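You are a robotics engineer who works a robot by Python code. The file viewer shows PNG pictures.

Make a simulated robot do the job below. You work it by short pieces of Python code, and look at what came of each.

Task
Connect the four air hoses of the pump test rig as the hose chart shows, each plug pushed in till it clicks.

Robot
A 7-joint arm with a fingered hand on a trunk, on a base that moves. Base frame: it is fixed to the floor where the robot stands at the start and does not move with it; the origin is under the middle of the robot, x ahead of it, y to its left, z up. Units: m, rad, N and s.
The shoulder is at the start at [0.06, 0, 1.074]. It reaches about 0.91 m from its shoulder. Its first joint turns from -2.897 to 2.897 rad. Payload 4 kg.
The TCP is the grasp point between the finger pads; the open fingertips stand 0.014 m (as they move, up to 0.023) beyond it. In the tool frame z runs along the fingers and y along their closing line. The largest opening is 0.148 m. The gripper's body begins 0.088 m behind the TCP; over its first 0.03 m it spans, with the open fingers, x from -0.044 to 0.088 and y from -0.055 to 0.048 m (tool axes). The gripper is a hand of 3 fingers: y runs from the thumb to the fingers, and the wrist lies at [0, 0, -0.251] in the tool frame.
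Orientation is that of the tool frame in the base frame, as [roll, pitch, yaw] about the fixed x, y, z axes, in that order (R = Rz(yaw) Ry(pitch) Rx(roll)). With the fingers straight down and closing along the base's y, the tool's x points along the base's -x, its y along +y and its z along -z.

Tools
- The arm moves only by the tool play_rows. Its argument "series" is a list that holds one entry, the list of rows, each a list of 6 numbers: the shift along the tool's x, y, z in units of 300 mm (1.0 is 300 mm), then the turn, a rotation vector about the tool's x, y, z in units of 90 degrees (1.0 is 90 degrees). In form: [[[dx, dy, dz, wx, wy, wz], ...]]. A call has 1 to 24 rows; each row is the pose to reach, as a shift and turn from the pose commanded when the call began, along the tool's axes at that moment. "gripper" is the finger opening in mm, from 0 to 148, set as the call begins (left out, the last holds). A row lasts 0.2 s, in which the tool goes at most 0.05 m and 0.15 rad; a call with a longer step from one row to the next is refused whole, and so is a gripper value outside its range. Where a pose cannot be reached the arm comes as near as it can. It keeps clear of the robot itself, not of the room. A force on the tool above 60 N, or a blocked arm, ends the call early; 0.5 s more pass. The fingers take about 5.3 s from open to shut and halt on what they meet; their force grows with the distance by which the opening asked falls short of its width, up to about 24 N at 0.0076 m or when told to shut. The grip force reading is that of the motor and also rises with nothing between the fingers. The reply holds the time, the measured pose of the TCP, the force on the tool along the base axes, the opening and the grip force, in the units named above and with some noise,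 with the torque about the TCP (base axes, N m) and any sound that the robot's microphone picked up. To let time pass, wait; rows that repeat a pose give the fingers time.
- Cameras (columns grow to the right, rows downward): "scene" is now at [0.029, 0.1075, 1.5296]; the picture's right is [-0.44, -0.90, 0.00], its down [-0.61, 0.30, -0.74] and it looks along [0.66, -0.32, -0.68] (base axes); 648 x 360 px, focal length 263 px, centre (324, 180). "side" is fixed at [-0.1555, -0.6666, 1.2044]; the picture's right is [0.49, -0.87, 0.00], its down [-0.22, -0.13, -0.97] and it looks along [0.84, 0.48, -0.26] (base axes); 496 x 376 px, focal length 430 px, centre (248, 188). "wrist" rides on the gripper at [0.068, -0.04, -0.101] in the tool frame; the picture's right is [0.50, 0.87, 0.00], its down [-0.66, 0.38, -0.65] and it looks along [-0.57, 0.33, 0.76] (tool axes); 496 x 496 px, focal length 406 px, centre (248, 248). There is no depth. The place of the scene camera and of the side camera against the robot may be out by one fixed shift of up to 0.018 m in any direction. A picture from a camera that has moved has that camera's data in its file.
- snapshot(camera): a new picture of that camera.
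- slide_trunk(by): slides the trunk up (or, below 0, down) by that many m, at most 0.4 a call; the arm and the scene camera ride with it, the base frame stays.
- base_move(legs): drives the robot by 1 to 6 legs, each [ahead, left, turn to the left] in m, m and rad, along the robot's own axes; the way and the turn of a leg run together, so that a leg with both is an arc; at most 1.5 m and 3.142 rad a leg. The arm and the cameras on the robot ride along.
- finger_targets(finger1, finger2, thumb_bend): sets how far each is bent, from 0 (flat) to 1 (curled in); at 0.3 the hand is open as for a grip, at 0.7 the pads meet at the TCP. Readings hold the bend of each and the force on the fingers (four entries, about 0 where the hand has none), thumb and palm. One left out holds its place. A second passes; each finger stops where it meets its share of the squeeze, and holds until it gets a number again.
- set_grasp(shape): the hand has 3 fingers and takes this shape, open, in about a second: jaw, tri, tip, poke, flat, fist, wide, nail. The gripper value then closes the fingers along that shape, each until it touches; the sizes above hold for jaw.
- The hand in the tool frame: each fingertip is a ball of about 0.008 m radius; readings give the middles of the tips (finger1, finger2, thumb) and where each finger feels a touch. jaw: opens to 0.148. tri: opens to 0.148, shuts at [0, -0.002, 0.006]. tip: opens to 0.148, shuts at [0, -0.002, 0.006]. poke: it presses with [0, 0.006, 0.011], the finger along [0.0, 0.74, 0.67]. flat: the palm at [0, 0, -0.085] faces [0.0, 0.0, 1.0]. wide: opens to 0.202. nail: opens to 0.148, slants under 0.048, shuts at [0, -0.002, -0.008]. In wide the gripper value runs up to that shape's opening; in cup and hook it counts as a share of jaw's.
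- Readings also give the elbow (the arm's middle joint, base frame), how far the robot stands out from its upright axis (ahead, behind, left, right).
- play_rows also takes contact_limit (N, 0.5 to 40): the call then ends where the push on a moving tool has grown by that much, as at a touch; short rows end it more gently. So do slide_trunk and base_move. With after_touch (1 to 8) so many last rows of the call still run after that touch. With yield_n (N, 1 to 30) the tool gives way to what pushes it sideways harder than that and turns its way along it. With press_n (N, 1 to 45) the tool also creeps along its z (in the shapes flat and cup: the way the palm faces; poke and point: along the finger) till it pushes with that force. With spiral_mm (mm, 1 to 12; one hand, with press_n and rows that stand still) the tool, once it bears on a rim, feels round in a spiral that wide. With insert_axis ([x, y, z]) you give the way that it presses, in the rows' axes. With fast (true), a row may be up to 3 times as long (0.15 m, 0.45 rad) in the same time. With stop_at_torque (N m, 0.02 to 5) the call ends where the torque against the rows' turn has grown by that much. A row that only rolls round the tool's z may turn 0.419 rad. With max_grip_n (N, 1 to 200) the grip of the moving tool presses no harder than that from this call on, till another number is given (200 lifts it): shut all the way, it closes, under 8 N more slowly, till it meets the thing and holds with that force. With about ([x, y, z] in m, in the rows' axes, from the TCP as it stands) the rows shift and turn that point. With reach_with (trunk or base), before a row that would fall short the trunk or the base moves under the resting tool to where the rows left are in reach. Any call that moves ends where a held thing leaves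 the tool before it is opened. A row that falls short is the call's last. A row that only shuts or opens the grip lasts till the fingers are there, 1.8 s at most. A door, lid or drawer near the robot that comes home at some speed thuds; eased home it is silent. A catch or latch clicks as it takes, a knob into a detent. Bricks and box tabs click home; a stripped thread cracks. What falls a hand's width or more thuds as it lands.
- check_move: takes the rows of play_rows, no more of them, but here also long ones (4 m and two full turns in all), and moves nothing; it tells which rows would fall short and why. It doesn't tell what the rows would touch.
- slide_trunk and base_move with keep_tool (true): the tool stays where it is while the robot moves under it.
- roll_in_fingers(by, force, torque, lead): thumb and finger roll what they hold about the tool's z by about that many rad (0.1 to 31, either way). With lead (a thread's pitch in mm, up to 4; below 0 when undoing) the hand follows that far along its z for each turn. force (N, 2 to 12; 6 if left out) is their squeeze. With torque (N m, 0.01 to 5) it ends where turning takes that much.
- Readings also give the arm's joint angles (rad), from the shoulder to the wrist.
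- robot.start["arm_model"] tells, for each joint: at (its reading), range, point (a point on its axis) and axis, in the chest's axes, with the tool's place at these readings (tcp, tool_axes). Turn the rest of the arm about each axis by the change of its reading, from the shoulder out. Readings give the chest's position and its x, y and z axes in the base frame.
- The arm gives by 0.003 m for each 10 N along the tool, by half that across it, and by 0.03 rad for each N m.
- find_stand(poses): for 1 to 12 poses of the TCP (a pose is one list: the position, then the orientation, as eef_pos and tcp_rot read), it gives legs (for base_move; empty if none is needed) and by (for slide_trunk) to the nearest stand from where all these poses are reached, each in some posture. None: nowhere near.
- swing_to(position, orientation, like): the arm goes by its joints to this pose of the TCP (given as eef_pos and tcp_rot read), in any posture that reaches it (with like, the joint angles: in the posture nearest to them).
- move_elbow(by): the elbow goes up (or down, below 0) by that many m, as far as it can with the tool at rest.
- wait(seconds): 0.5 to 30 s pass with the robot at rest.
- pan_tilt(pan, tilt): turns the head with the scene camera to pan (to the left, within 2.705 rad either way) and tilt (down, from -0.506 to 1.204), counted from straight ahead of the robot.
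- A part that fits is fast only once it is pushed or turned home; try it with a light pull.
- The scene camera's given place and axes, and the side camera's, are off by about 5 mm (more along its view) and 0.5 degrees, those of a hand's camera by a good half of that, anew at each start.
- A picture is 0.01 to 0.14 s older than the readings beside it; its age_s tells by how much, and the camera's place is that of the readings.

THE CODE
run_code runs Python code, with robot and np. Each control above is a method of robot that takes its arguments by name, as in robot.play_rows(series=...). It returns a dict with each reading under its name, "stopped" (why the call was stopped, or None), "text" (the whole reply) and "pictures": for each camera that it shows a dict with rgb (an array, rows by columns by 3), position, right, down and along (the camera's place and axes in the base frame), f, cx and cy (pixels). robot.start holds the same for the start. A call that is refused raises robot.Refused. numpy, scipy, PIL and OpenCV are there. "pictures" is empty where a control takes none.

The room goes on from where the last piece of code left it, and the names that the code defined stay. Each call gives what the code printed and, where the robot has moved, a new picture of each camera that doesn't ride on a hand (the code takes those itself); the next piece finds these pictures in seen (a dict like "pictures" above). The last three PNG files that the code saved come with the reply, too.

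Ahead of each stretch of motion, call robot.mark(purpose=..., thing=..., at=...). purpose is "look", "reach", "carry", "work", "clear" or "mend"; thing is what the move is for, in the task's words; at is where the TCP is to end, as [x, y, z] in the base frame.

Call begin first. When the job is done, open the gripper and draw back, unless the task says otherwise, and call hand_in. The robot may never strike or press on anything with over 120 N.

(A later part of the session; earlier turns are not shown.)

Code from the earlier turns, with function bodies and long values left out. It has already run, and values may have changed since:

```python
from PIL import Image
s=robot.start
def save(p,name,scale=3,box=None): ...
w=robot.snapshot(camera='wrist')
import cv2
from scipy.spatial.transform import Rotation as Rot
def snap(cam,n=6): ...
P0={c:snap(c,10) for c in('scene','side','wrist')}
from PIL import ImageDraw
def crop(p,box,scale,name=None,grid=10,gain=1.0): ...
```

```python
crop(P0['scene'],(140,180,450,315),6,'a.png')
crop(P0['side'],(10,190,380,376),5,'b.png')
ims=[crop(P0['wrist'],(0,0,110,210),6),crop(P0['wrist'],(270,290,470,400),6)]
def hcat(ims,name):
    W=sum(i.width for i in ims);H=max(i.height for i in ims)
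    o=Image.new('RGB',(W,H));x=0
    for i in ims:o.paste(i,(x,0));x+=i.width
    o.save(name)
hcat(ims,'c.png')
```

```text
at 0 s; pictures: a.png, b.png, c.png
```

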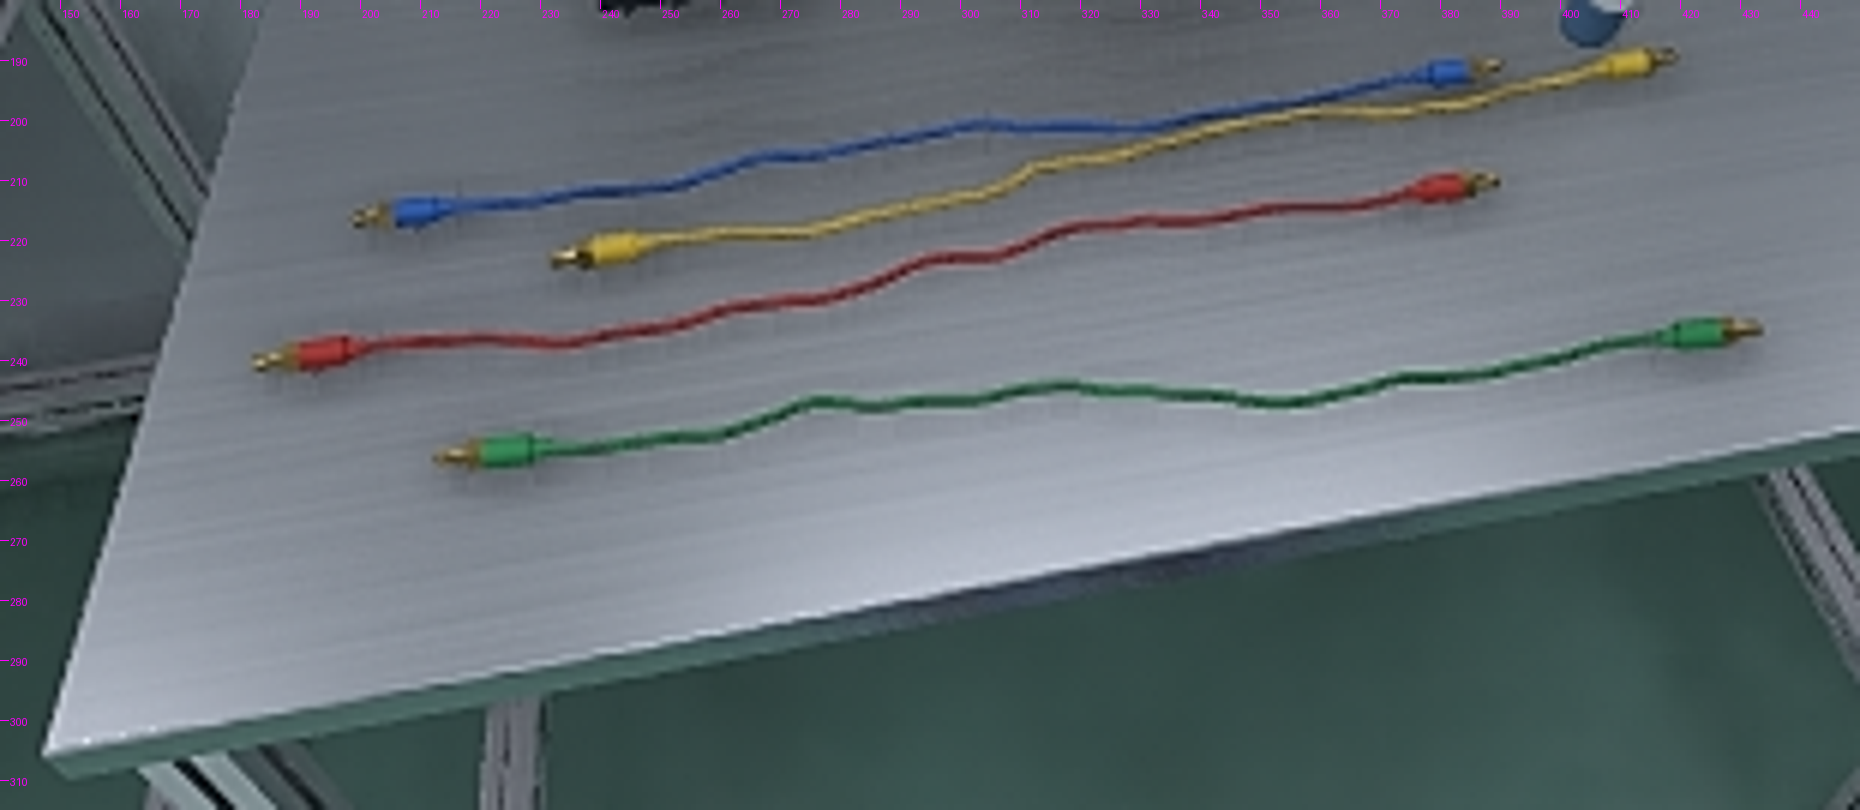

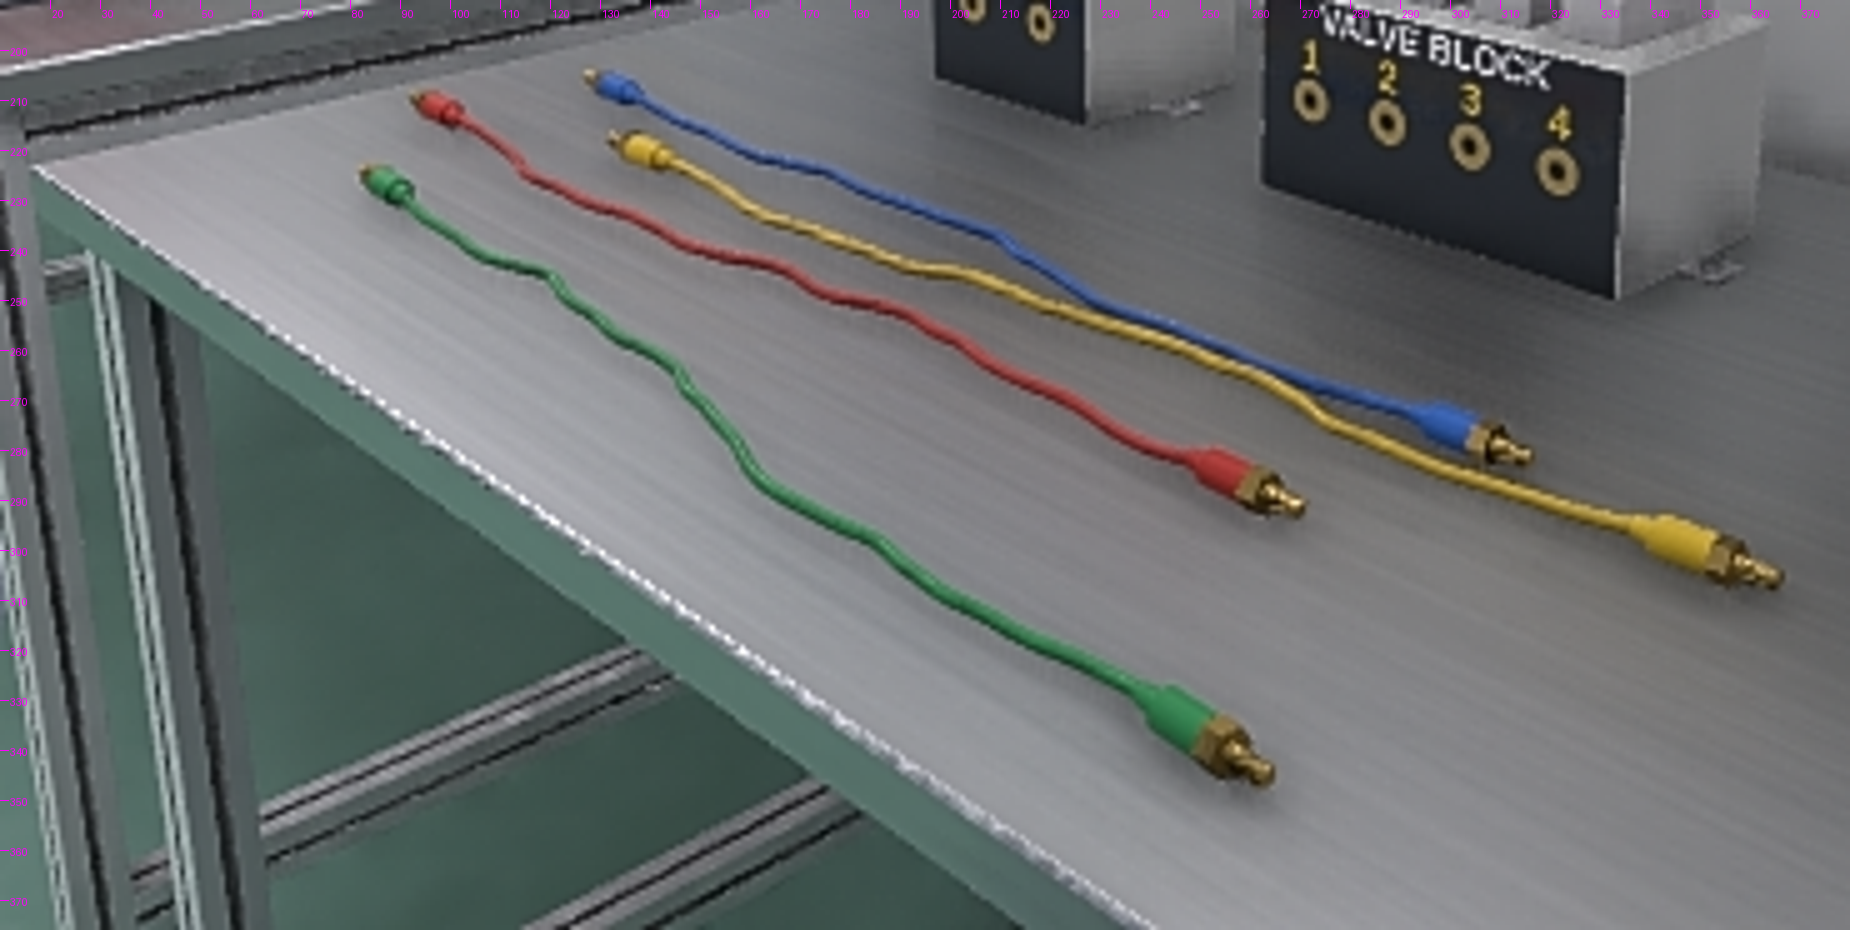

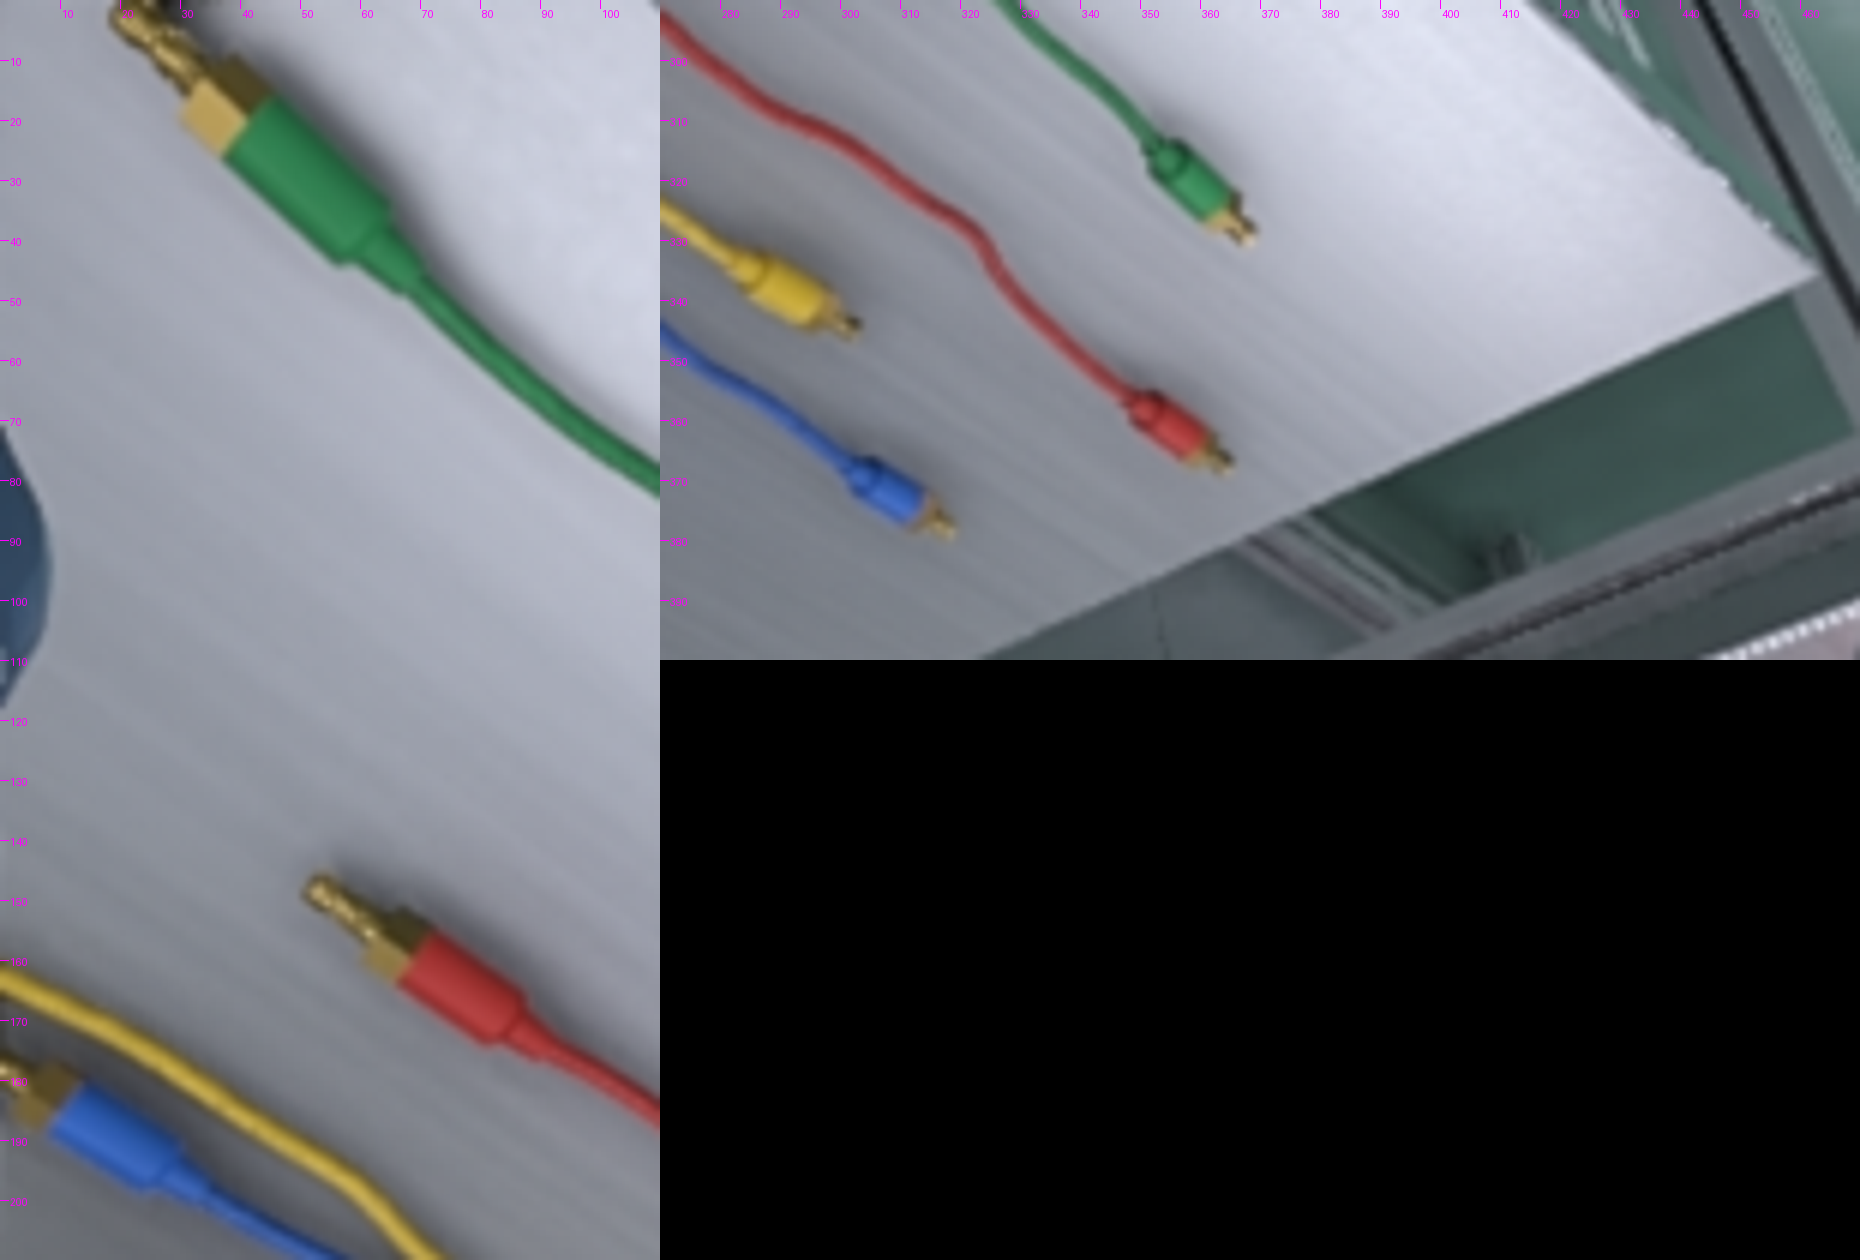

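```python
from scipy.optimize import least_squares
np.set_printoptions(precision=4,suppress=True,linewidth=150)
def camR(p): return np.array([p['right'],p['down'],p['along']]).T
def proj(p,X):
    X=np.asarray(X,float); d=(X-p['position'])@camR(p)
    return np.stack([p['cx']+p['f']*d[...,0]/d[...,2],p['cy']+p['f']*d[...,1]/d[...,2]],-1)
def ray(p,uv):
    d=camR(p)@np.array([(uv[0]-p['cx'])/p['f'],(uv[1]-p['cy'])/p['f'],1]); return d/np.linalg.norm(d)
def onz(p,uv,z):
    d=ray(p,uv); return p['position']+d*(z-p['position'][2])/d[2]
def tri(obs):
    A=np.zeros((3,3));b=np.zeros(3)
    for p,uv in obs:
        d=ray(p,uv);M=np.eye(3)-np.outer(d,d);A+=M;b+=M@p['position']
    return np.linalg.solve(A,b)
def adj(p,x):
    q=dict(p);q['position']=p['position']+x[:3];R=Rot.from_rotvec(x[3:6]).as_matrix()@camR(p)
    q['right'],q['down'],q['along']=R.T;return q
sc=lambda x,y:(220+x/8,110+y/8); sd=lambda x,y:(185+x/6,150+y/6); wr=lambda x,y:(x/6,250+y/6)
sc2=lambda x,y:(140+x/6,180+y/6); sd2=lambda x,y:(10+x/5,190+y/5); wr2=lambda x,y:(x/6,y/6); wr3=lambda x,y:(270+(x-660)/6,290+y/6)
O={
'DOWN':dict(scene=sc(217,485),side=sd(116,244),wrist=wr(1242,884)),
'UP':dict(scene=sc(344,470),side=sd(199,268),wrist=wr(1102,816)),
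'1':dict(scene=sc(764,419),side=sd(522,360),wrist=wr(539,542)),
'2':dict(scene=sc(863,408),side=sd(615,386),wrist=wr(377,463)),
'3':dict(scene=sc(961,395),side=sd(714,415),wrist=wr(203,379)),
'4':dict(scene=sc(1058,384),side=sd(819,445),wrist=wr(18,289)),
'SHUT':dict(scene=sc(1443,337),side=sd(1340,595)),
'OPEN':dict(scene=sc(1550,325),side=sd(1528,648)),
'vTL':dict(scene=sc(695,339),side=sd(468,222),wrist=wr(589,757)),
'vBL':dict(scene=sc(704,506),side=sd(463,460),wrist=wr(684,447)),
'vTR':dict(scene=sc(1131,289),side=sd(902,328)),
'vBR':dict(scene=sc(1112,453),side=sd(889,601)),
'sTR':dict(scene=sc(408,373),side=sd(253,169),wrist=wr(983,929)),
'sBR':dict(scene=sc(438,541),side=sd(254,390),wrist=wr(1030,628)),
'sTL':dict(scene=sc(109,408),side=sd(66,126),wrist=wr(1318,1079)),
'sBL':dict(scene=sc(160,575),side=sd(72,332),wrist=wr(1332,785)),
'cTL':dict(scene=sc(1392,260),side=sd(1245,411)),
'cTR':dict(scene=sc(1646,231),side=sd(1682,517)),
'cBL':dict(scene=sc(1358,423),side=sd(1218,708)),
'tcorner':dict(scene=sc2(44,752),side=sd2(33,167),wrist=wr3(1825,272)),
'gR_tip':dict(scene=sc2(1762,326),side=sd2(1268,775),wrist=wr2(116,8)),
'rR_tip':dict(scene=sc2(1499,180),side=sd2(1301,508),wrist=wr2(311,884)),
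'bR_tip':dict(scene=sc2(1503,64),side=sd2(1527,456)),
'yR_tip':dict(scene=sc2(1676,56),side=sd2(1778,578)),
'gL_tip':dict(scene=sc2(434,459),side=sd2(362,171),wrist=wr3(1250,237)),
'rL_tip':dict(scene=sc2(251,362),side=sd2(414,96),wrist=wr3(1229,465)),
'bL_tip':dict(scene=sc2(352,219),side=sd2(587,75),wrist=wr3(952,531)),
'yL_tip':dict(scene=sc2(551,261),side=sd2(611,138),wrist=wr3(857,329)),
'gR':dict(scene=sc2(1698,333),side=sd2(1182,720),wrist=wr2(306,179)),
'rR':dict(scene=sc2(1443,187),side=sd2(1226,475),wrist=wr2(463,989)),
'bR':dict(scene=sc2(1449,72),side=sd2(1453,428),wrist=wr2(117,1135)),
'yR':dict(scene=sc2(1627,64),side=sd2(1682,541)),
'gL':dict(scene=sc2(507,451),side=sd2(385,183),wrist=wr3(1190,181)),
'rL':dict(scene=sc2(323,353),side=sd2(437,107),wrist=wr3(1170,426)),
'bL':dict(scene=sc2(417,212),side=sd2(614,86),wrist=wr3(888,492)),
'yL':dict(scene=sc2(615,249),side=sd2(642,149),wrist=wr3(784,289)),
}
cams=['scene','side','wrist'];names=list(O)
X0=np.array([tri([(P0[c],uv) for c,uv in O[n].items()]) for n in names])
def res(x):
    r=[];sh=x[18:21];X=x[21:].reshape(-1,3)
    Q={}
    for i,c in enumerate(cams):
        y=x[6*i:6*i+6].copy()
        k=1 if c!='wrist' else .55
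        r+=list(y[:3]/(.004*k))+list(y[3:]/(.007*k))
        if c!='wrist': y[:3]+=sh
        Q[c]=adj(P0[c],y)
    r+=list(sh/.008)
    for n,Xi in zip(names,X):
        for c,uv in O[n].items(): r+=list((proj(Q[c],Xi)-uv)/(0.2 if n in names[:8] else .5))
    res.Q=Q
    return np.array(r)
sol=least_squares(res,np.r_[np.zeros(21),X0.ravel()],x_scale=.005)
print(sol.cost,len(sol.fun)-len(sol.x)); print(sol.x[:21].reshape(-1,3)); res(sol.x);Q0=res.Q
W=dict(zip(names,sol.x[21:].reshape(-1,3)))
for n,x0 in zip(names,X0): print(n,W[n],x0,[np.round(proj(Q0[c],W[n])-uv,1).tolist() for c,uv in O[n].items()])
```

```text
11.85409820825478 88
[[ 0.0001  0.0011 -0.0007]
 [ 0.0037 -0.0002  0.0012]
 [ 0.0031 -0.0018  0.0002]
 [ 0.0007 -0.0018 -0.0014]
 [-0.001   0.0002  0.0002]
 [-0.0006  0.0009 -0.0015]
 [ 0.0129 -0.0031 -0.0021]]
DOWN [0.8576 0.0382 0.8734] [0.8404 0.0373 0.8786] [[-0.0, 0.0], [0.0, -0.0], [0.0, -0.0]]
UP [ 0.8428 -0.0194  0.8727] [ 0.8254 -0.0201  0.8783] [[-0.1, -0.0], [-0.1, -0.0], [-0.1, -0.1]]
1 [ 0.7878 -0.2173  0.8734] [ 0.7705 -0.2158  0.8798] [[0.0, 0.0], [0.0, -0.0], [0.0, 0.0]]
2 [ 0.7747 -0.2656  0.8734] [ 0.7576 -0.2635  0.8797] [[0.1, -0.1], [-0.0, 0.1], [0.0, 0.0]]
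3 [ 0.762  -0.314   0.8732] [ 0.7451 -0.3114  0.8797] [[0.1, 0.0], [0.0, -0.0], [0.0, 0.0]]
4 [ 0.7487 -0.362   0.8733] [ 0.7319 -0.3589  0.8798] [[-0.0, -0.0], [-0.0, -0.0], [-0.0, -0.0]]
SHUT [ 0.694  -0.5599  0.8734] [ 0.6755 -0.5563  0.8786] [[-0.0, 0.1], [0.0, -0.0]]
OPEN [ 0.6793 -0.6179  0.8731] [ 0.6607 -0.6139  0.878 ] [[0.0, -0.1], [-0.0, 0.0]]
vTL [ 0.7971 -0.1856  0.9269] [ 0.7786 -0.185   0.9331] [[-0.3, -0.0], [-0.3, 0.0], [-0.2, -0.1]]
vBL [ 0.7962 -0.1858  0.8212] [ 0.7791 -0.1848  0.8279] [[-0.0, 0.2], [0.1, -0.1], [0.0, -0.0]]
vTR [ 0.7406 -0.3944  0.9266] [ 0.7216 -0.3912  0.931 ] [[0.0, -0.1], [-0.0, 0.0]]
vBR [ 0.7419 -0.3949  0.8194] [ 0.7227 -0.3923  0.8248] [[-0.1, 0.3], [0.1, -0.1]]
sTR [ 0.8322 -0.0562  0.9264] [ 0.8147 -0.0565  0.9319] [[0.0, -0.0], [-0.3, 0.3], [-0.2, 0.2]]
sBR [ 0.8318 -0.0567  0.821 ] [ 0.8148 -0.0567  0.827 ] [[0.1, -0.1], [0.0, 0.1], [0.1, 0.0]]
sTL [0.8683 0.075  0.926 ] [0.8512 0.0737 0.9306] [[-0.1, -0.1], [-0.2, 0.0], [-0.1, -0.0]]
sBL [0.8686 0.0748 0.82  ] [0.8517 0.0735 0.8254] [[-0.0, 0.1], [-0.0, -0.0], [-0.0, 0.0]]
cTL [ 0.7038 -0.5234  0.9272] [ 0.6852 -0.5197  0.9318] [[0.0, -0.1], [-0.0, 0.0]]
cTR [ 0.6688 -0.6551  0.9269] [ 0.6505 -0.6509  0.9315] [[0.0, -0.2], [-0.0, 0.1]]
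cBL [ 0.7035 -0.5236  0.8213] [ 0.6847 -0.5204  0.827 ] [[-0.1, 0.3], [0.1, -0.1]]
tcorner [0.5011 0.4003 0.8192] [0.4914 0.4015 0.8193] [[-0.0, 0.1], [-0.7, -0.3], [-0.6, 0.0]]
gR_tip [ 0.3404 -0.4262  0.8279] [ 0.3299 -0.4235  0.8323] [[-0.2, -0.0], [-0.1, 0.0], [-0.1, -0.0]]
rR_tip [ 0.487  -0.3631  0.8267] [ 0.474  -0.3605  0.8326] [[-0.2, -0.2], [-0.2, 0.1], [-0.1, -0.0]]
bR_tip [ 0.5609 -0.4209  0.8291] [ 0.5427 -0.4181  0.8342] [[-0.0, 0.1], [0.0, -0.0]]
yR_tip [ 0.5211 -0.5249  0.8277] [ 0.5029 -0.5215  0.8328] [[0.0, -0.2], [-0.1, 0.1]]
gL_tip [0.5704 0.2235 0.8264] [0.5585 0.223  0.8289] [[-0.1, -0.0], [0.1, -0.2], [0.0, -0.2]]
rL_tip [0.671  0.3005 0.8263] [0.6587 0.2998 0.8291] [[0.1, 0.2], [-0.2, 0.2], [-0.2, 0.3]]
bL_tip [0.7483 0.241  0.8278] [0.7344 0.2397 0.8315] [[-0.0, 0.0], [-0.1, 0.0], [-0.1, 0.0]]
yL_tip [0.6685 0.145  0.8276] [0.6551 0.1441 0.8315] [[0.0, -0.0], [-0.2, 0.1], [-0.1, 0.1]]
gR [ 0.3504 -0.3926  0.8292] [ 0.3401 -0.3898  0.8333] [[0.2, 0.1], [0.2, -0.1], [0.1, 0.0]]
rR [ 0.4948 -0.3289  0.828 ] [ 0.4816 -0.3268  0.8342] [[-0.2, 0.2], [0.1, -0.2], [-0.0, -0.1]]
bR [ 0.5706 -0.3868  0.828 ] [ 0.5568 -0.3839  0.8344] [[-0.1, 0.2], [-0.1, 0.0], [-0.1, 0.0]]
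yR [ 0.527  -0.4903  0.8293] [ 0.5089 -0.4872  0.8346] [[-0.0, 0.0], [0.0, -0.0]]
gL [0.5567 0.1886 0.8291] [0.5447 0.1884 0.8321] [[0.2, -0.1], [0.5, 0.2], [0.5, 0.1]]
rL [0.6587 0.2652 0.8291] [0.6458 0.2644 0.8322] [[0.1, -0.0], [0.4, 0.1], [0.3, -0.0]]
bL [0.7366 0.2063 0.8294] [0.7222 0.2051 0.8334] [[0.1, -0.2], [0.3, 0.0], [0.4, -0.1]]
yL [0.6586 0.1111 0.8307] [0.6447 0.1103 0.8349] [[0.0, -0.0], [0.3, -0.1], [0.3, -0.1]]
at 0 s; pictures: none, as the robot has not moved
```

```python
crop(P0['side'],(0,0,160,110),10,'a.png',gain=1.4)
crop(P0['scene'],(390,90,580,260),8,'b.png',gain=1.2)
save(P0['wrist'],'c.png',2)
R0=Rot.from_euler('xyz',s['tcp_rot']).as_matrix();p0=np.array(s['eef_pos'])
for t in s['fingertips']:
    X=p0+R0@t
    print(t,[ (c,proj(Q0[c],X).round(1),proj(P0[c],X).round(1)) for c in cams])
print([m for m in dir(robot) if not m.startswith('_')])
```

```text
[0.071, 0.0415, 0.006] [('scene', array([464.1, 240.4]), array([456.7, 235.2])), ('side', array([ 2.9, 88.2]), array([19.9, 88.8])), ('wrist', array([522.2,  92.2]), array([526. ,  89.5]))]
[-0.0707, 0.0408, 0.0064] [('scene', array([404.8, 183. ]), array([400. , 180.1])), ('side', array([101.3,  85.8]), array([113.3,  86.1])), ('wrist', array([248.6, 361.4]), array([249.6, 360.3]))]
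[-0.0013, -0.0825, 0.0058] [('scene', array([482.2, 185.8]), array([475.4, 182.9])), ('side', array([130.7,  87.9]), array([144.6,  88.5])), ('wrist', array([-27.5,  96.3]), array([-27. ,  92.8]))]
['Refused', 'start']
at 0 s; pictures: a.png, b.png, c.png
```

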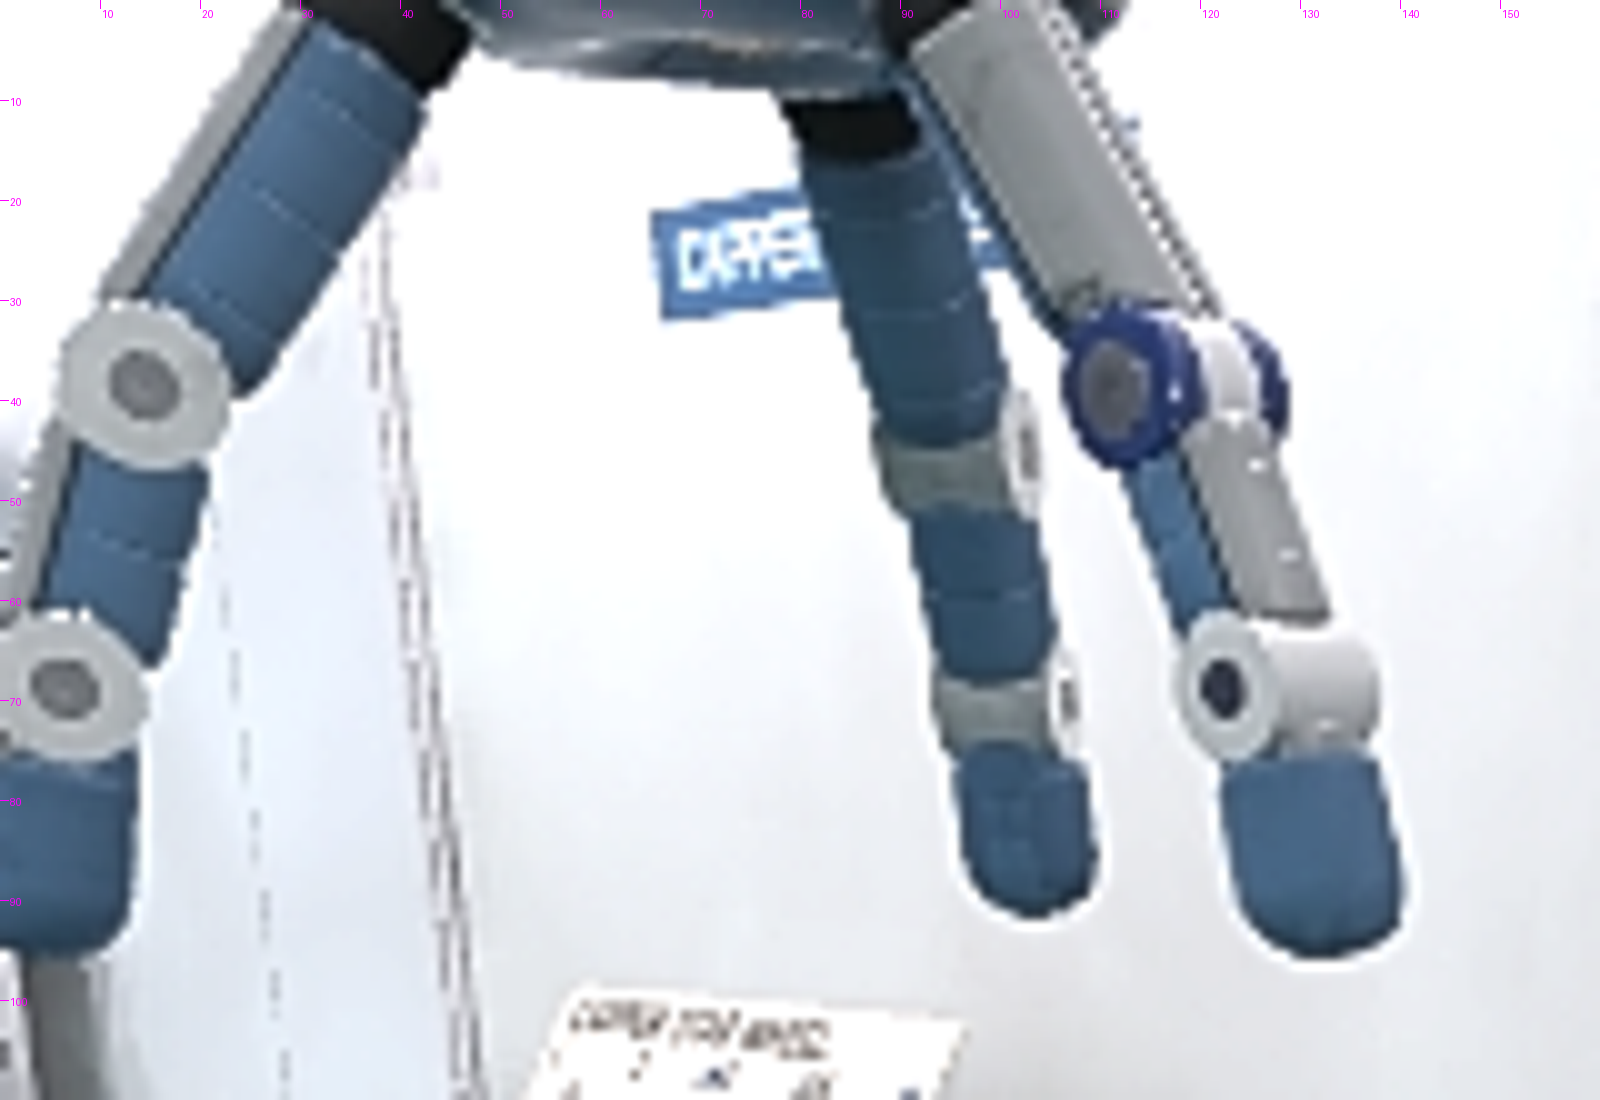

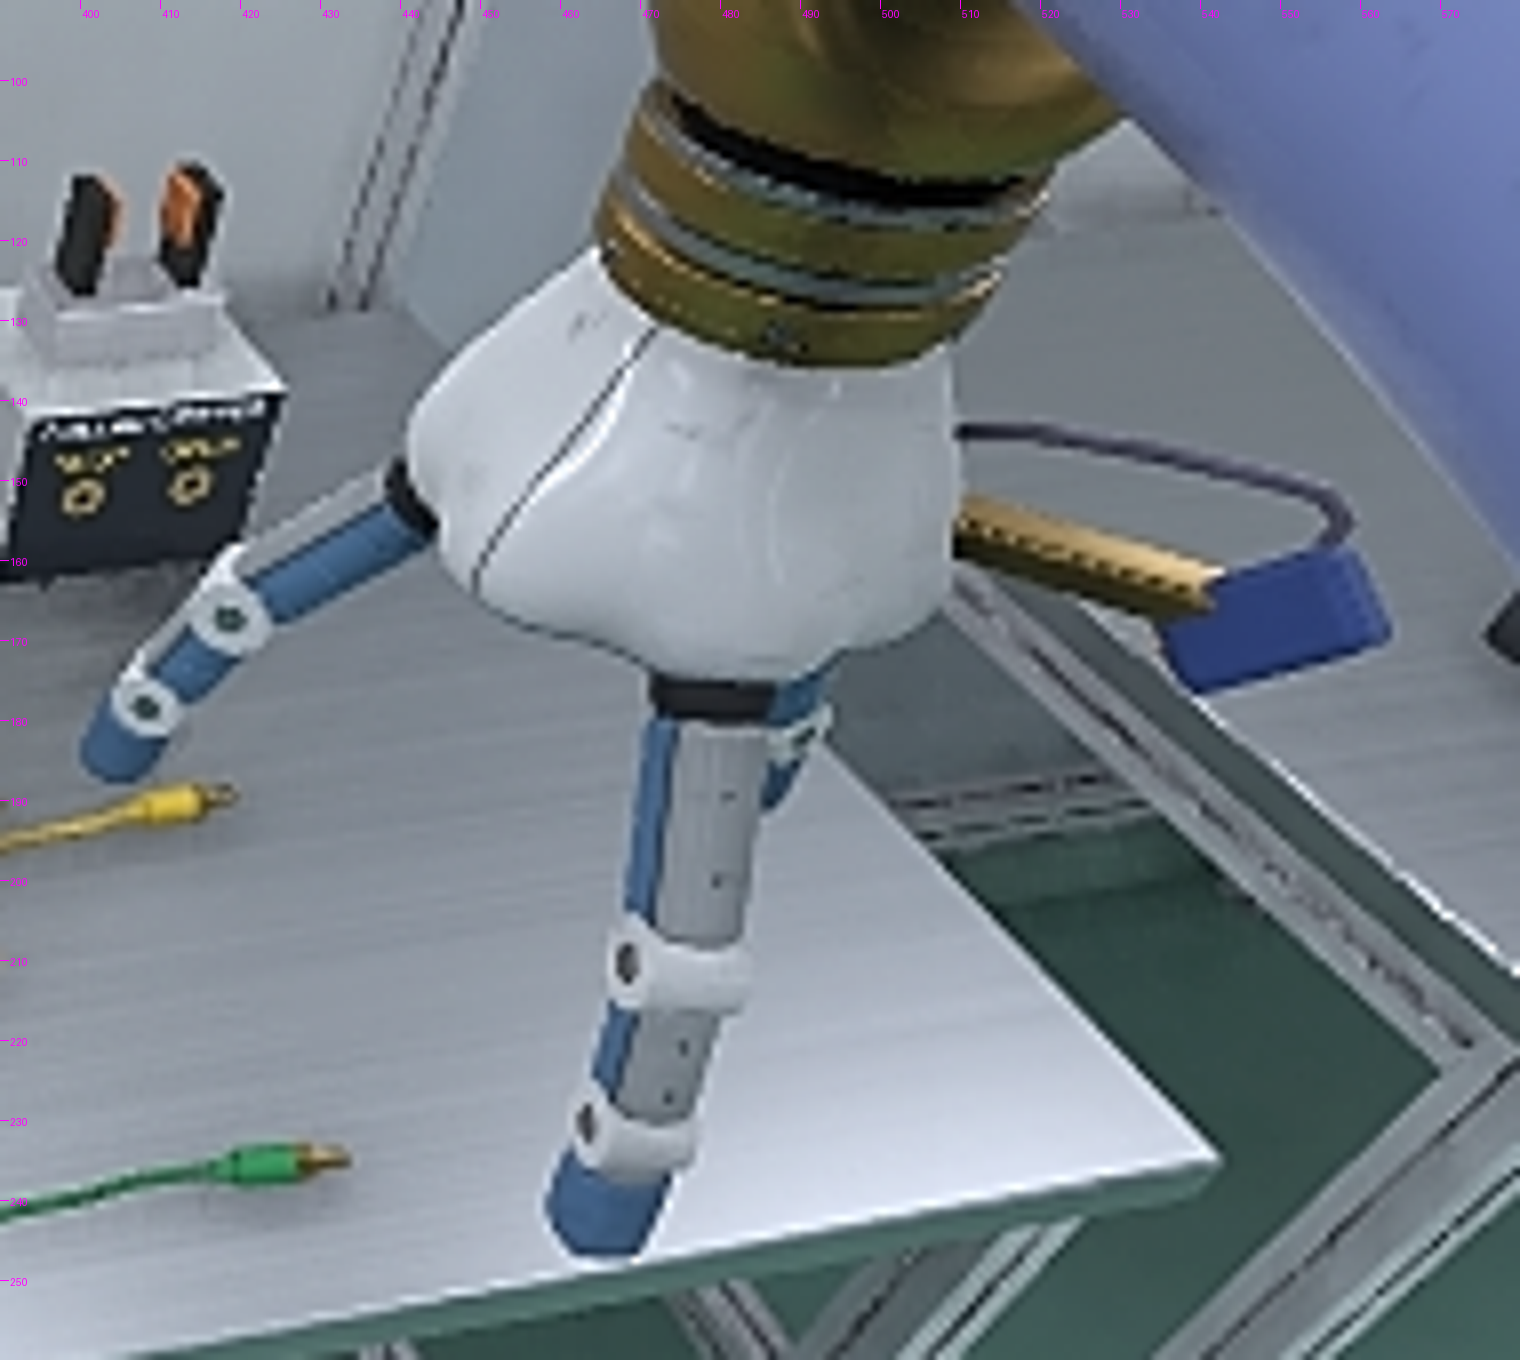

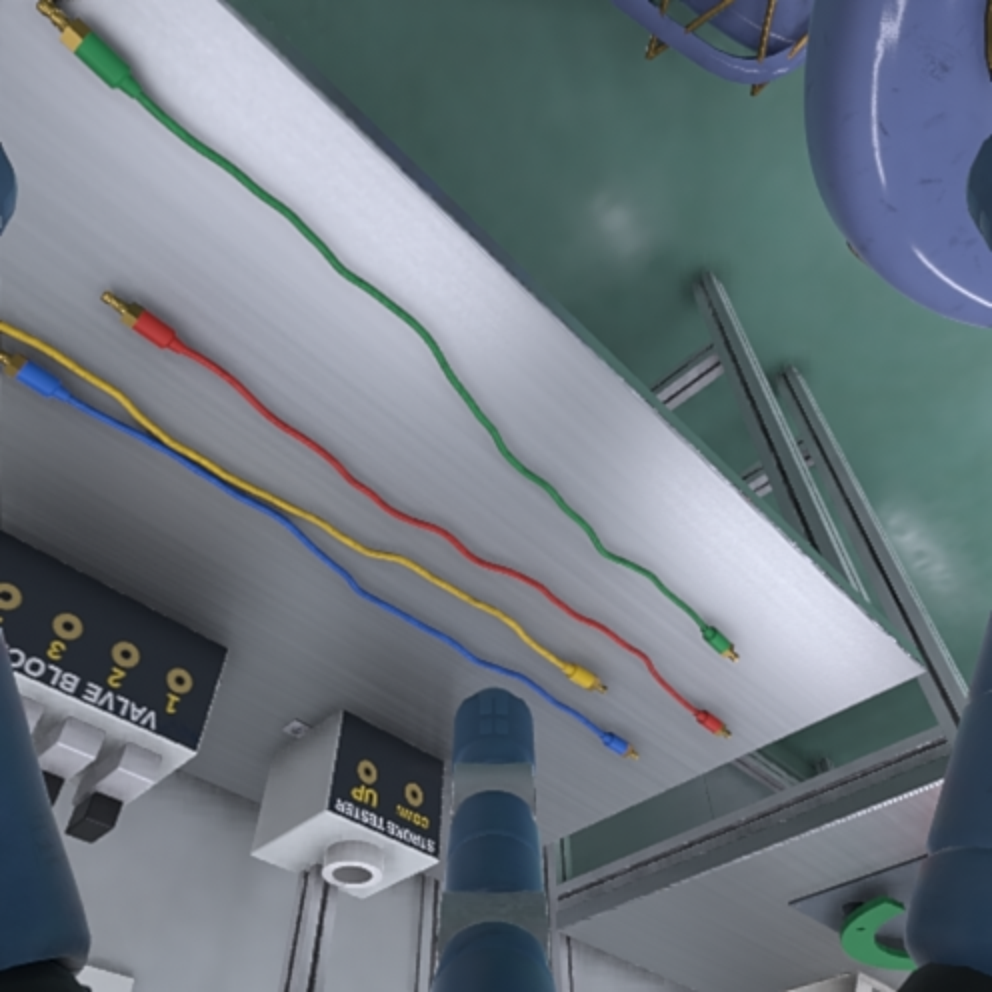

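```python
import time
t0=time.time()
ps=[robot.snapshot(camera='wrist') for i in range(10)]
print(time.time()-t0, ps[0].keys())
print(np.array([p['pictures']['wrist']['position'] for p in ps]))
print(np.array([p['pictures']['wrist']['along'] for p in ps]))
ports=['DOWN','UP','1','2','3','4','SHUT','OPEN']
Pp=np.array([W[n] for n in ports]);tv=np.linalg.svd(Pp[:,:2]-Pp[:,:2].mean(0))[2][0];tv*=np.sign(tv[1]);TV=np.r_[tv,0];NV=np.array([tv[1],-tv[0],0]);print(NV,np.degrees(np.arctan2(NV[1],NV[0])))
for n in names: print(n,round(W[n]@NV,4),round(W[n]@TV,4),round(W[n][2],4))
for uv in[(403,40),(412,90),(440,140),(490,162)]: print([onz(Q0['wrist'],uv,z) for z in(0.9,0.8,0.6)])
hcat([crop(P0['wrist'],(10,0,80,60),14,grid=5),crop(P0['side'],(225,315,275,355),18,grid=5)],'a.png')
```

```text
3.6148548126220703 dict_keys(['stopped', 'text', 'taken', 'pictures'])
[[ 0.1614 -0.2678  1.2939]
 [ 0.1614 -0.2678  1.2939]
 [ 0.1614 -0.2678  1.2939]
 [ 0.1614 -0.2678  1.2939]
 [ 0.1614 -0.2678  1.2939]
 [ 0.1614 -0.2678  1.2939]
 [ 0.1614 -0.2678  1.2939]
 [ 0.1614 -0.2678  1.2939]
 [ 0.1614 -0.2678  1.2939]
 [ 0.1614 -0.2678  1.2939]]
[[ 0.5657  0.3266 -0.7572]
 [ 0.5657  0.3266 -0.7572]
 [ 0.5657  0.3266 -0.7572]
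 [ 0.5657  0.3266 -0.7572]
 [ 0.5657  0.3266 -0.7572]
 [ 0.5657  0.3266 -0.7572]
 [ 0.5657  0.3266 -0.7572]
 [ 0.5657  0.3266 -0.7572]
 [ 0.5657  0.3266 -0.7572]
 [ 0.5657  0.3266 -0.7572]]
[ 0.9647 -0.2634  0.    ] -15.274052997038954
DOWN 0.8172 0.2628 0.8734
UP 0.8182 0.2033 0.8727
1 0.8173 -0.0021 0.8734
2 0.8173 -0.0522 0.8734
3 0.8178 -0.1022 0.8732
4 0.8177 -0.152 0.8733
SHUT 0.817 -0.3573 0.8734
OPEN 0.8181 -0.4171 0.8731
vTL 0.8178 0.0309 0.9269
vBL 0.817 0.0305 0.8212
vTR 0.8183 -0.1854 0.9266
vBR 0.8197 -0.1855 0.8194
sTR 0.8176 0.165 0.9264
sBR 0.8173 0.1644 0.821
sTL 0.8179 0.3011 0.926
sBL 0.8182 0.3009 0.82
cTL 0.8168 -0.3195 0.9272
cTR 0.8177 -0.4558 0.9269
cBL 0.8166 -0.3198 0.8213
tcorner 0.378 0.5182 0.8192
gR_tip 0.4407 -0.3214 0.8279
rR_tip 0.5655 -0.222 0.8267
bR_tip 0.652 -0.2582 0.8291
yR_tip 0.641 -0.3691 0.8277
gL_tip 0.4914 0.3658 0.8264
rL_tip 0.5681 0.4667 0.8263
bL_tip 0.6584 0.4296 0.8278
yL_tip 0.6067 0.316 0.8276
gR 0.4414 -0.2864 0.8292
rR 0.564 -0.187 0.828
bR 0.6524 -0.2228 0.828
yR 0.6375 -0.3342 0.8293
gL 0.4874 0.3286 0.8291
rL 0.5655 0.4294 0.8291
bL 0.6562 0.3931 0.8294
yL 0.6061 0.2806 0.8307
[array([ 0.1741, -0.1003,  0.9   ]), array([ 0.1776, -0.0578,  0.8   ]), array([0.1845, 0.0271, 0.6   ])]
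[array([ 0.2025, -0.0614,  0.9   ]), array([ 0.2132, -0.0091,  0.8   ]), array([0.2345, 0.0956, 0.6   ])]
[array([0.2259, 0.0014, 0.9   ]), array([0.2425, 0.0697, 0.8   ]), array([0.2757, 0.2062, 0.6   ])]
[array([0.2172, 0.0682, 0.9   ]), array([0.2316, 0.1534, 0.8   ]), array([0.2604, 0.3237, 0.6   ])]
at 0 s; pictures: a.png
```

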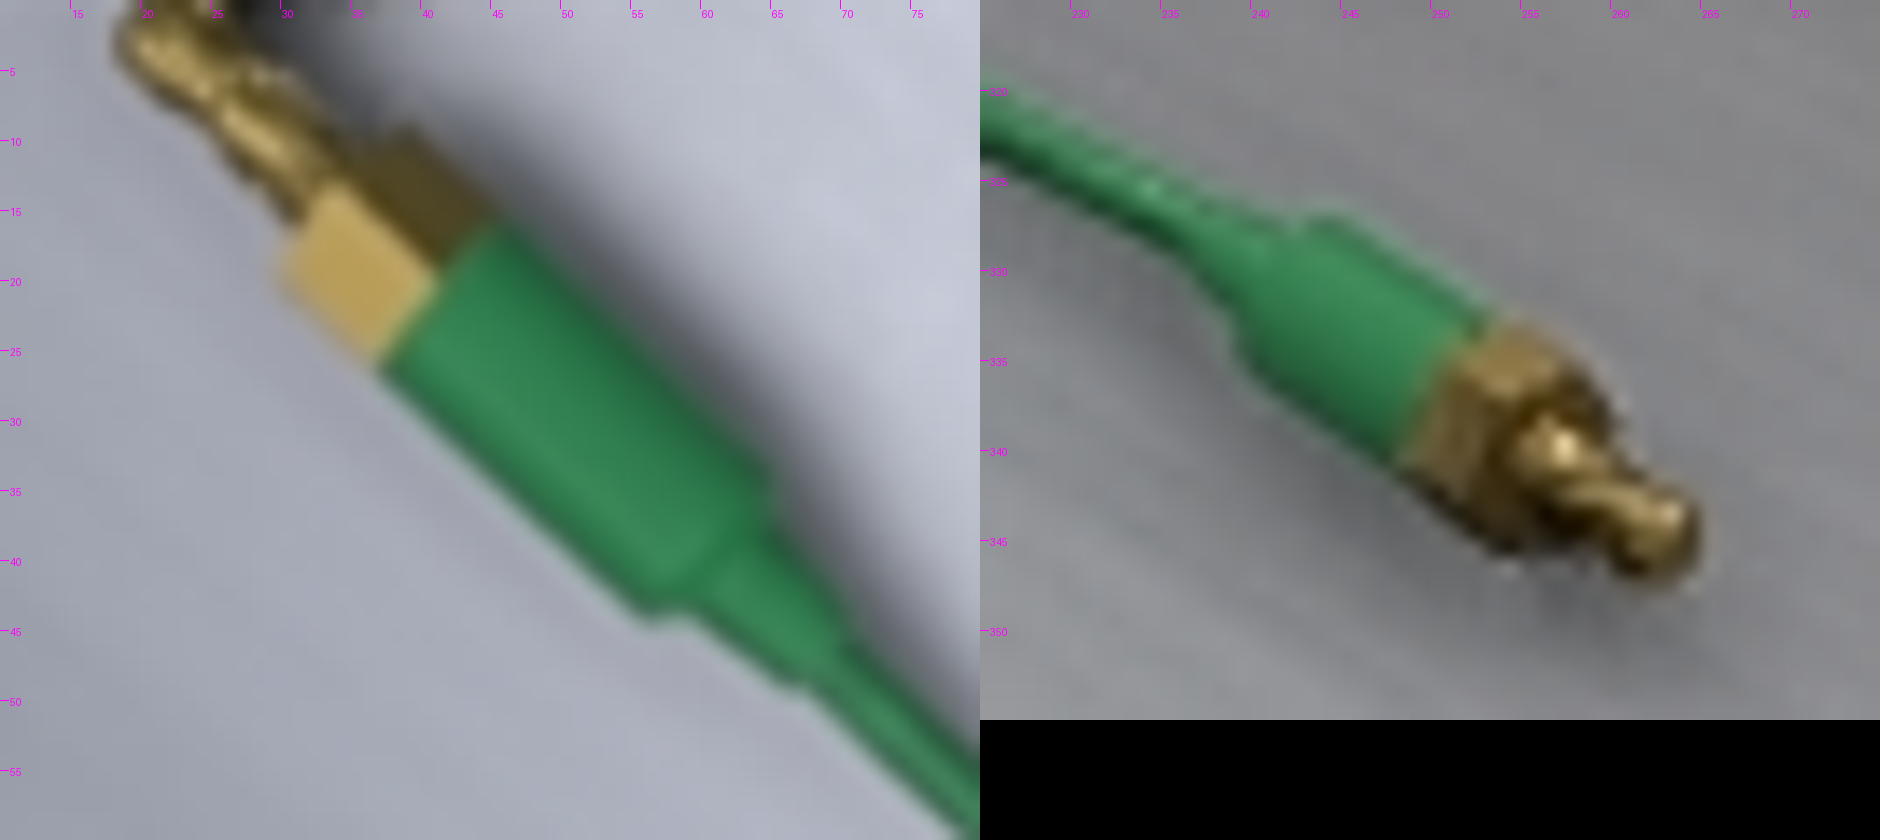

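```python
f=lambda x,y:onz(Q0['wrist'],(10+x/14,y/14),0.828)
a1,a2=f(378,372),f(505,222); b1,b2=f(650,625),f(770,478); h1,h2=f(275,270),f(405,127); c1,c2=f(795,690),f(852,620)
print('dia',np.linalg.norm(a1-a2),np.linalg.norm(b1-b2),np.linalg.norm(h1-h2),np.linalg.norm(c1-c2))
A,B,H,C=(a1+a2)/2,(b1+b2)/2,(h1+h2)/2,(c1+c2)/2
print('sleeve',np.linalg.norm(A-B),'hex',np.linalg.norm(A-H),'relief',np.linalg.norm(B-C),'nip',np.linalg.norm(H-W['gR_tip']),'nipd',np.linalg.norm(f(150,95)-f(215,20)),'hose',np.linalg.norm(f(890,760)-f(930,715)))
AM=s['arm_model']
def fk(q,full=False):
    T=np.eye(4);pts=[]
    for i in range(7):
        Rr=Rot.from_rotvec(np.array(AM['axis'][i])/np.linalg.norm(AM['axis'][i])*(q[i]-AM['at'][i])).as_matrix();p=np.array(AM['point'][i])
        pts.append(T[:3,:3]@p+T[:3,3])
        M=np.eye(4);M[:3,:3]=Rr;M[:3,3]=p-Rr@p;T=T@M
    P=T[:3,:3]@AM['tcp']+T[:3,3];Rr=T[:3,:3]@np.array(AM['tool_axes']).T
    return (P,Rr,pts) if full else (P,Rr)
def ik(P,Rr,q0,chest):
    lo,hi=np.array(AM['range']).T
    def r(q):
        p,R_=fk(q);return np.r_[(p+chest-P)*10,Rot.from_matrix(R_@Rr.T).as_rotvec()*3,(q-q0)*.03]
    so=least_squares(r,np.clip(q0,lo+1e-3,hi-1e-3),bounds=(lo,hi));return so.x,np.linalg.norm(so.fun[:3])/10
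RD=np.diag([-1.,1,-1])
def Rz(a):return Rot.from_euler('z',a).as_matrix()
def Ry(a):return Rot.from_euler('y',a).as_matrix()
def Rx(a):return Rot.from_euler('x',a).as_matrix()
YAW=np.arctan2(NV[1],NV[0])
Rt=lambda yaw:Rz(yaw)@Ry(-np.radians(30))@RD
from scipy.spatial.transform import Slerp
seq=[('bR','3'),('bL','DOWN'),('yL','2'),('yR','OPEN'),('rR','1'),('rL','UP'),('gL','4'),('gR','SHUT')]
for chest in([0.095,-0.115,1.073],):
    q=np.array(s['joint angles']);Pc,Rc=fk(q);Pc=Pc+chest
    for a,b in seq:
        for n,P,Rr in((a,W[a]+[0,0,.01],Rt(YAW+(np.pi/2 if a[1]=='L' else -np.pi/2))),(b,W[b]-.025*NV+[0,0,.01],Rt(YAW))):
            sl=Slerp([0,1],Rot.from_matrix([Rc,Rr]))
            for t in np.linspace(.1,1,10): q,e=ik(Pc+(P-Pc)*t,sl(t).as_matrix(),q,np.array(chest))
            Pc,Rc=P,Rr
            print(n,q.round(2),round(e,4),fk(q,True)[2][3]+chest)
```

```text
dia 0.015878157198924693 0.015708081703318166 0.015506841374627317 0.0075517035330592225
sleeve 0.022353949028878783 hex 0.008230463562834259 relief 0.009653115628058527 nip 0.01579651950089107 nipd 0.007845074930297583 hose 0.005094654325315844
bR [-0.24  0.92 -0.78  1.77  0.13  0.6  -0.13] 0.0 [ 0.4368 -0.0716  1.2559]
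3 [ 0.47  0.69  0.19  1.7  -0.31  0.24 -1.38] 0.0 [ 0.3741 -0.2187  1.3097]
bL [ 0.1   1.2   0.89  1.21 -0.57  0.69 -2.27] 0.0 [ 0.4786 -0.119   1.1729]
DOWN [-0.38  0.95 -0.09  1.17 -0.39  0.62 -0.69] 0.0 [ 0.4307 -0.0084  1.2385]
yL [ 0.45  1.04  0.97  1.74 -0.68  0.5  -2.2 ] 0.0 [ 0.4397 -0.2184  1.2247]
2 [ 0.31  0.68  0.11  1.71 -0.34  0.24 -1.24] 0.0 [ 0.3854 -0.1844  1.3115]
yR [ 0.04  0.9  -0.72  1.75  0.07  0.5  -0.3 ] 0.0 [ 0.4342 -0.1503  1.2616]
OPEN [ 1.16  1.05  0.56  1.11 -0.26  0.64 -2.09] 0.0 [ 0.2944 -0.3898  1.2137]
rR [-0.54  0.87 -0.96  2.13  0.34  0.47 -0.26] 0.0 [ 0.4031 -0.0024  1.2744]
1 [ 0.07  0.69 -0.08  1.69 -0.09  0.24 -1.34] 0.0 [ 0.397  -0.1342  1.3093]
rL [-0.05  1.03  0.73  1.48 -0.44  0.46 -2.13] 0.0 [ 0.4555 -0.0761  1.2246]
UP [-0.41  0.88 -0.28  1.36 -0.12  0.47 -0.93] 0.0 [ 0.4169 -0.0113  1.2612]
gL [ 0.16  0.8   0.78  2.02 -0.61  0.19 -1.94] 0.0 [ 0.4154 -0.1323  1.289 ]
4 [ 0.63  0.71  0.27  1.68 -0.3   0.26 -1.5 ] 0.0 [ 0.3602 -0.2528  1.3047]
gR [-0.26  0.67 -0.94  2.5   0.34  0.06 -0.6 ] 0.0 [ 0.3808 -0.0866  1.324 ]
SHUT [ 1.12  0.95  0.56  1.32 -0.31  0.51 -1.94] 0.0 [ 0.2986 -0.3698  1.2439]
at 0 s; pictures: none, as the robot has not moved
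```

```python
def UV(u,v,z): return u*NV+v*TV+np.array([0,0,z])
def uvz(X): return np.array([X@NV,X@TV,X[2]])
def top(p,u0,u1,v0,v1,res_=0.001,z=0.825,name=None,gain=1.0,step=0.05):
    us=np.arange(u1,u0,-res_)-res_/2;vs=np.arange(v1,v0,-res_)-res_/2
    X=us[:,None,None]*NV+vs[None,:,None]*TV+np.array([0,0,z])
    uv=proj(p,X).astype(np.float32)-.5
    uv[((X-p['position'])@p['along'])<=0]=-10
    a=cv2.remap(p['rgb'],uv[...,0],uv[...,1],cv2.INTER_CUBIC)
    im=Image.fromarray(np.clip(a*gain,0,255).astype(np.uint8));d=ImageDraw.Draw(im)
    for u in np.arange(np.ceil(u0/step)*step,u1,step):
        d.line([0,(u1-u)/res_,10,(u1-u)/res_],fill=(255,0,255));d.text((12,(u1-u)/res_-5),'%.3f'%u,fill=(255,0,255))
    for v in np.arange(np.ceil(v0/step)*step,v1,step):
        d.line([(v1-v)/res_,0,(v1-v)/res_,10],fill=(255,0,255));d.text(((v1-v)/res_-10,12),'%.3f'%v,fill=(255,0,255))
    if name: im.save(name)
    return im
top(Q0['scene'],.35,.9,-.55,.55,.0006,name='a.png')
top(Q0['wrist'],.53,.72,-.3,0,.0002,z=.823,name='b.png',step=.01)
```

```text
at 0 s; pictures: a.png, b.png
```

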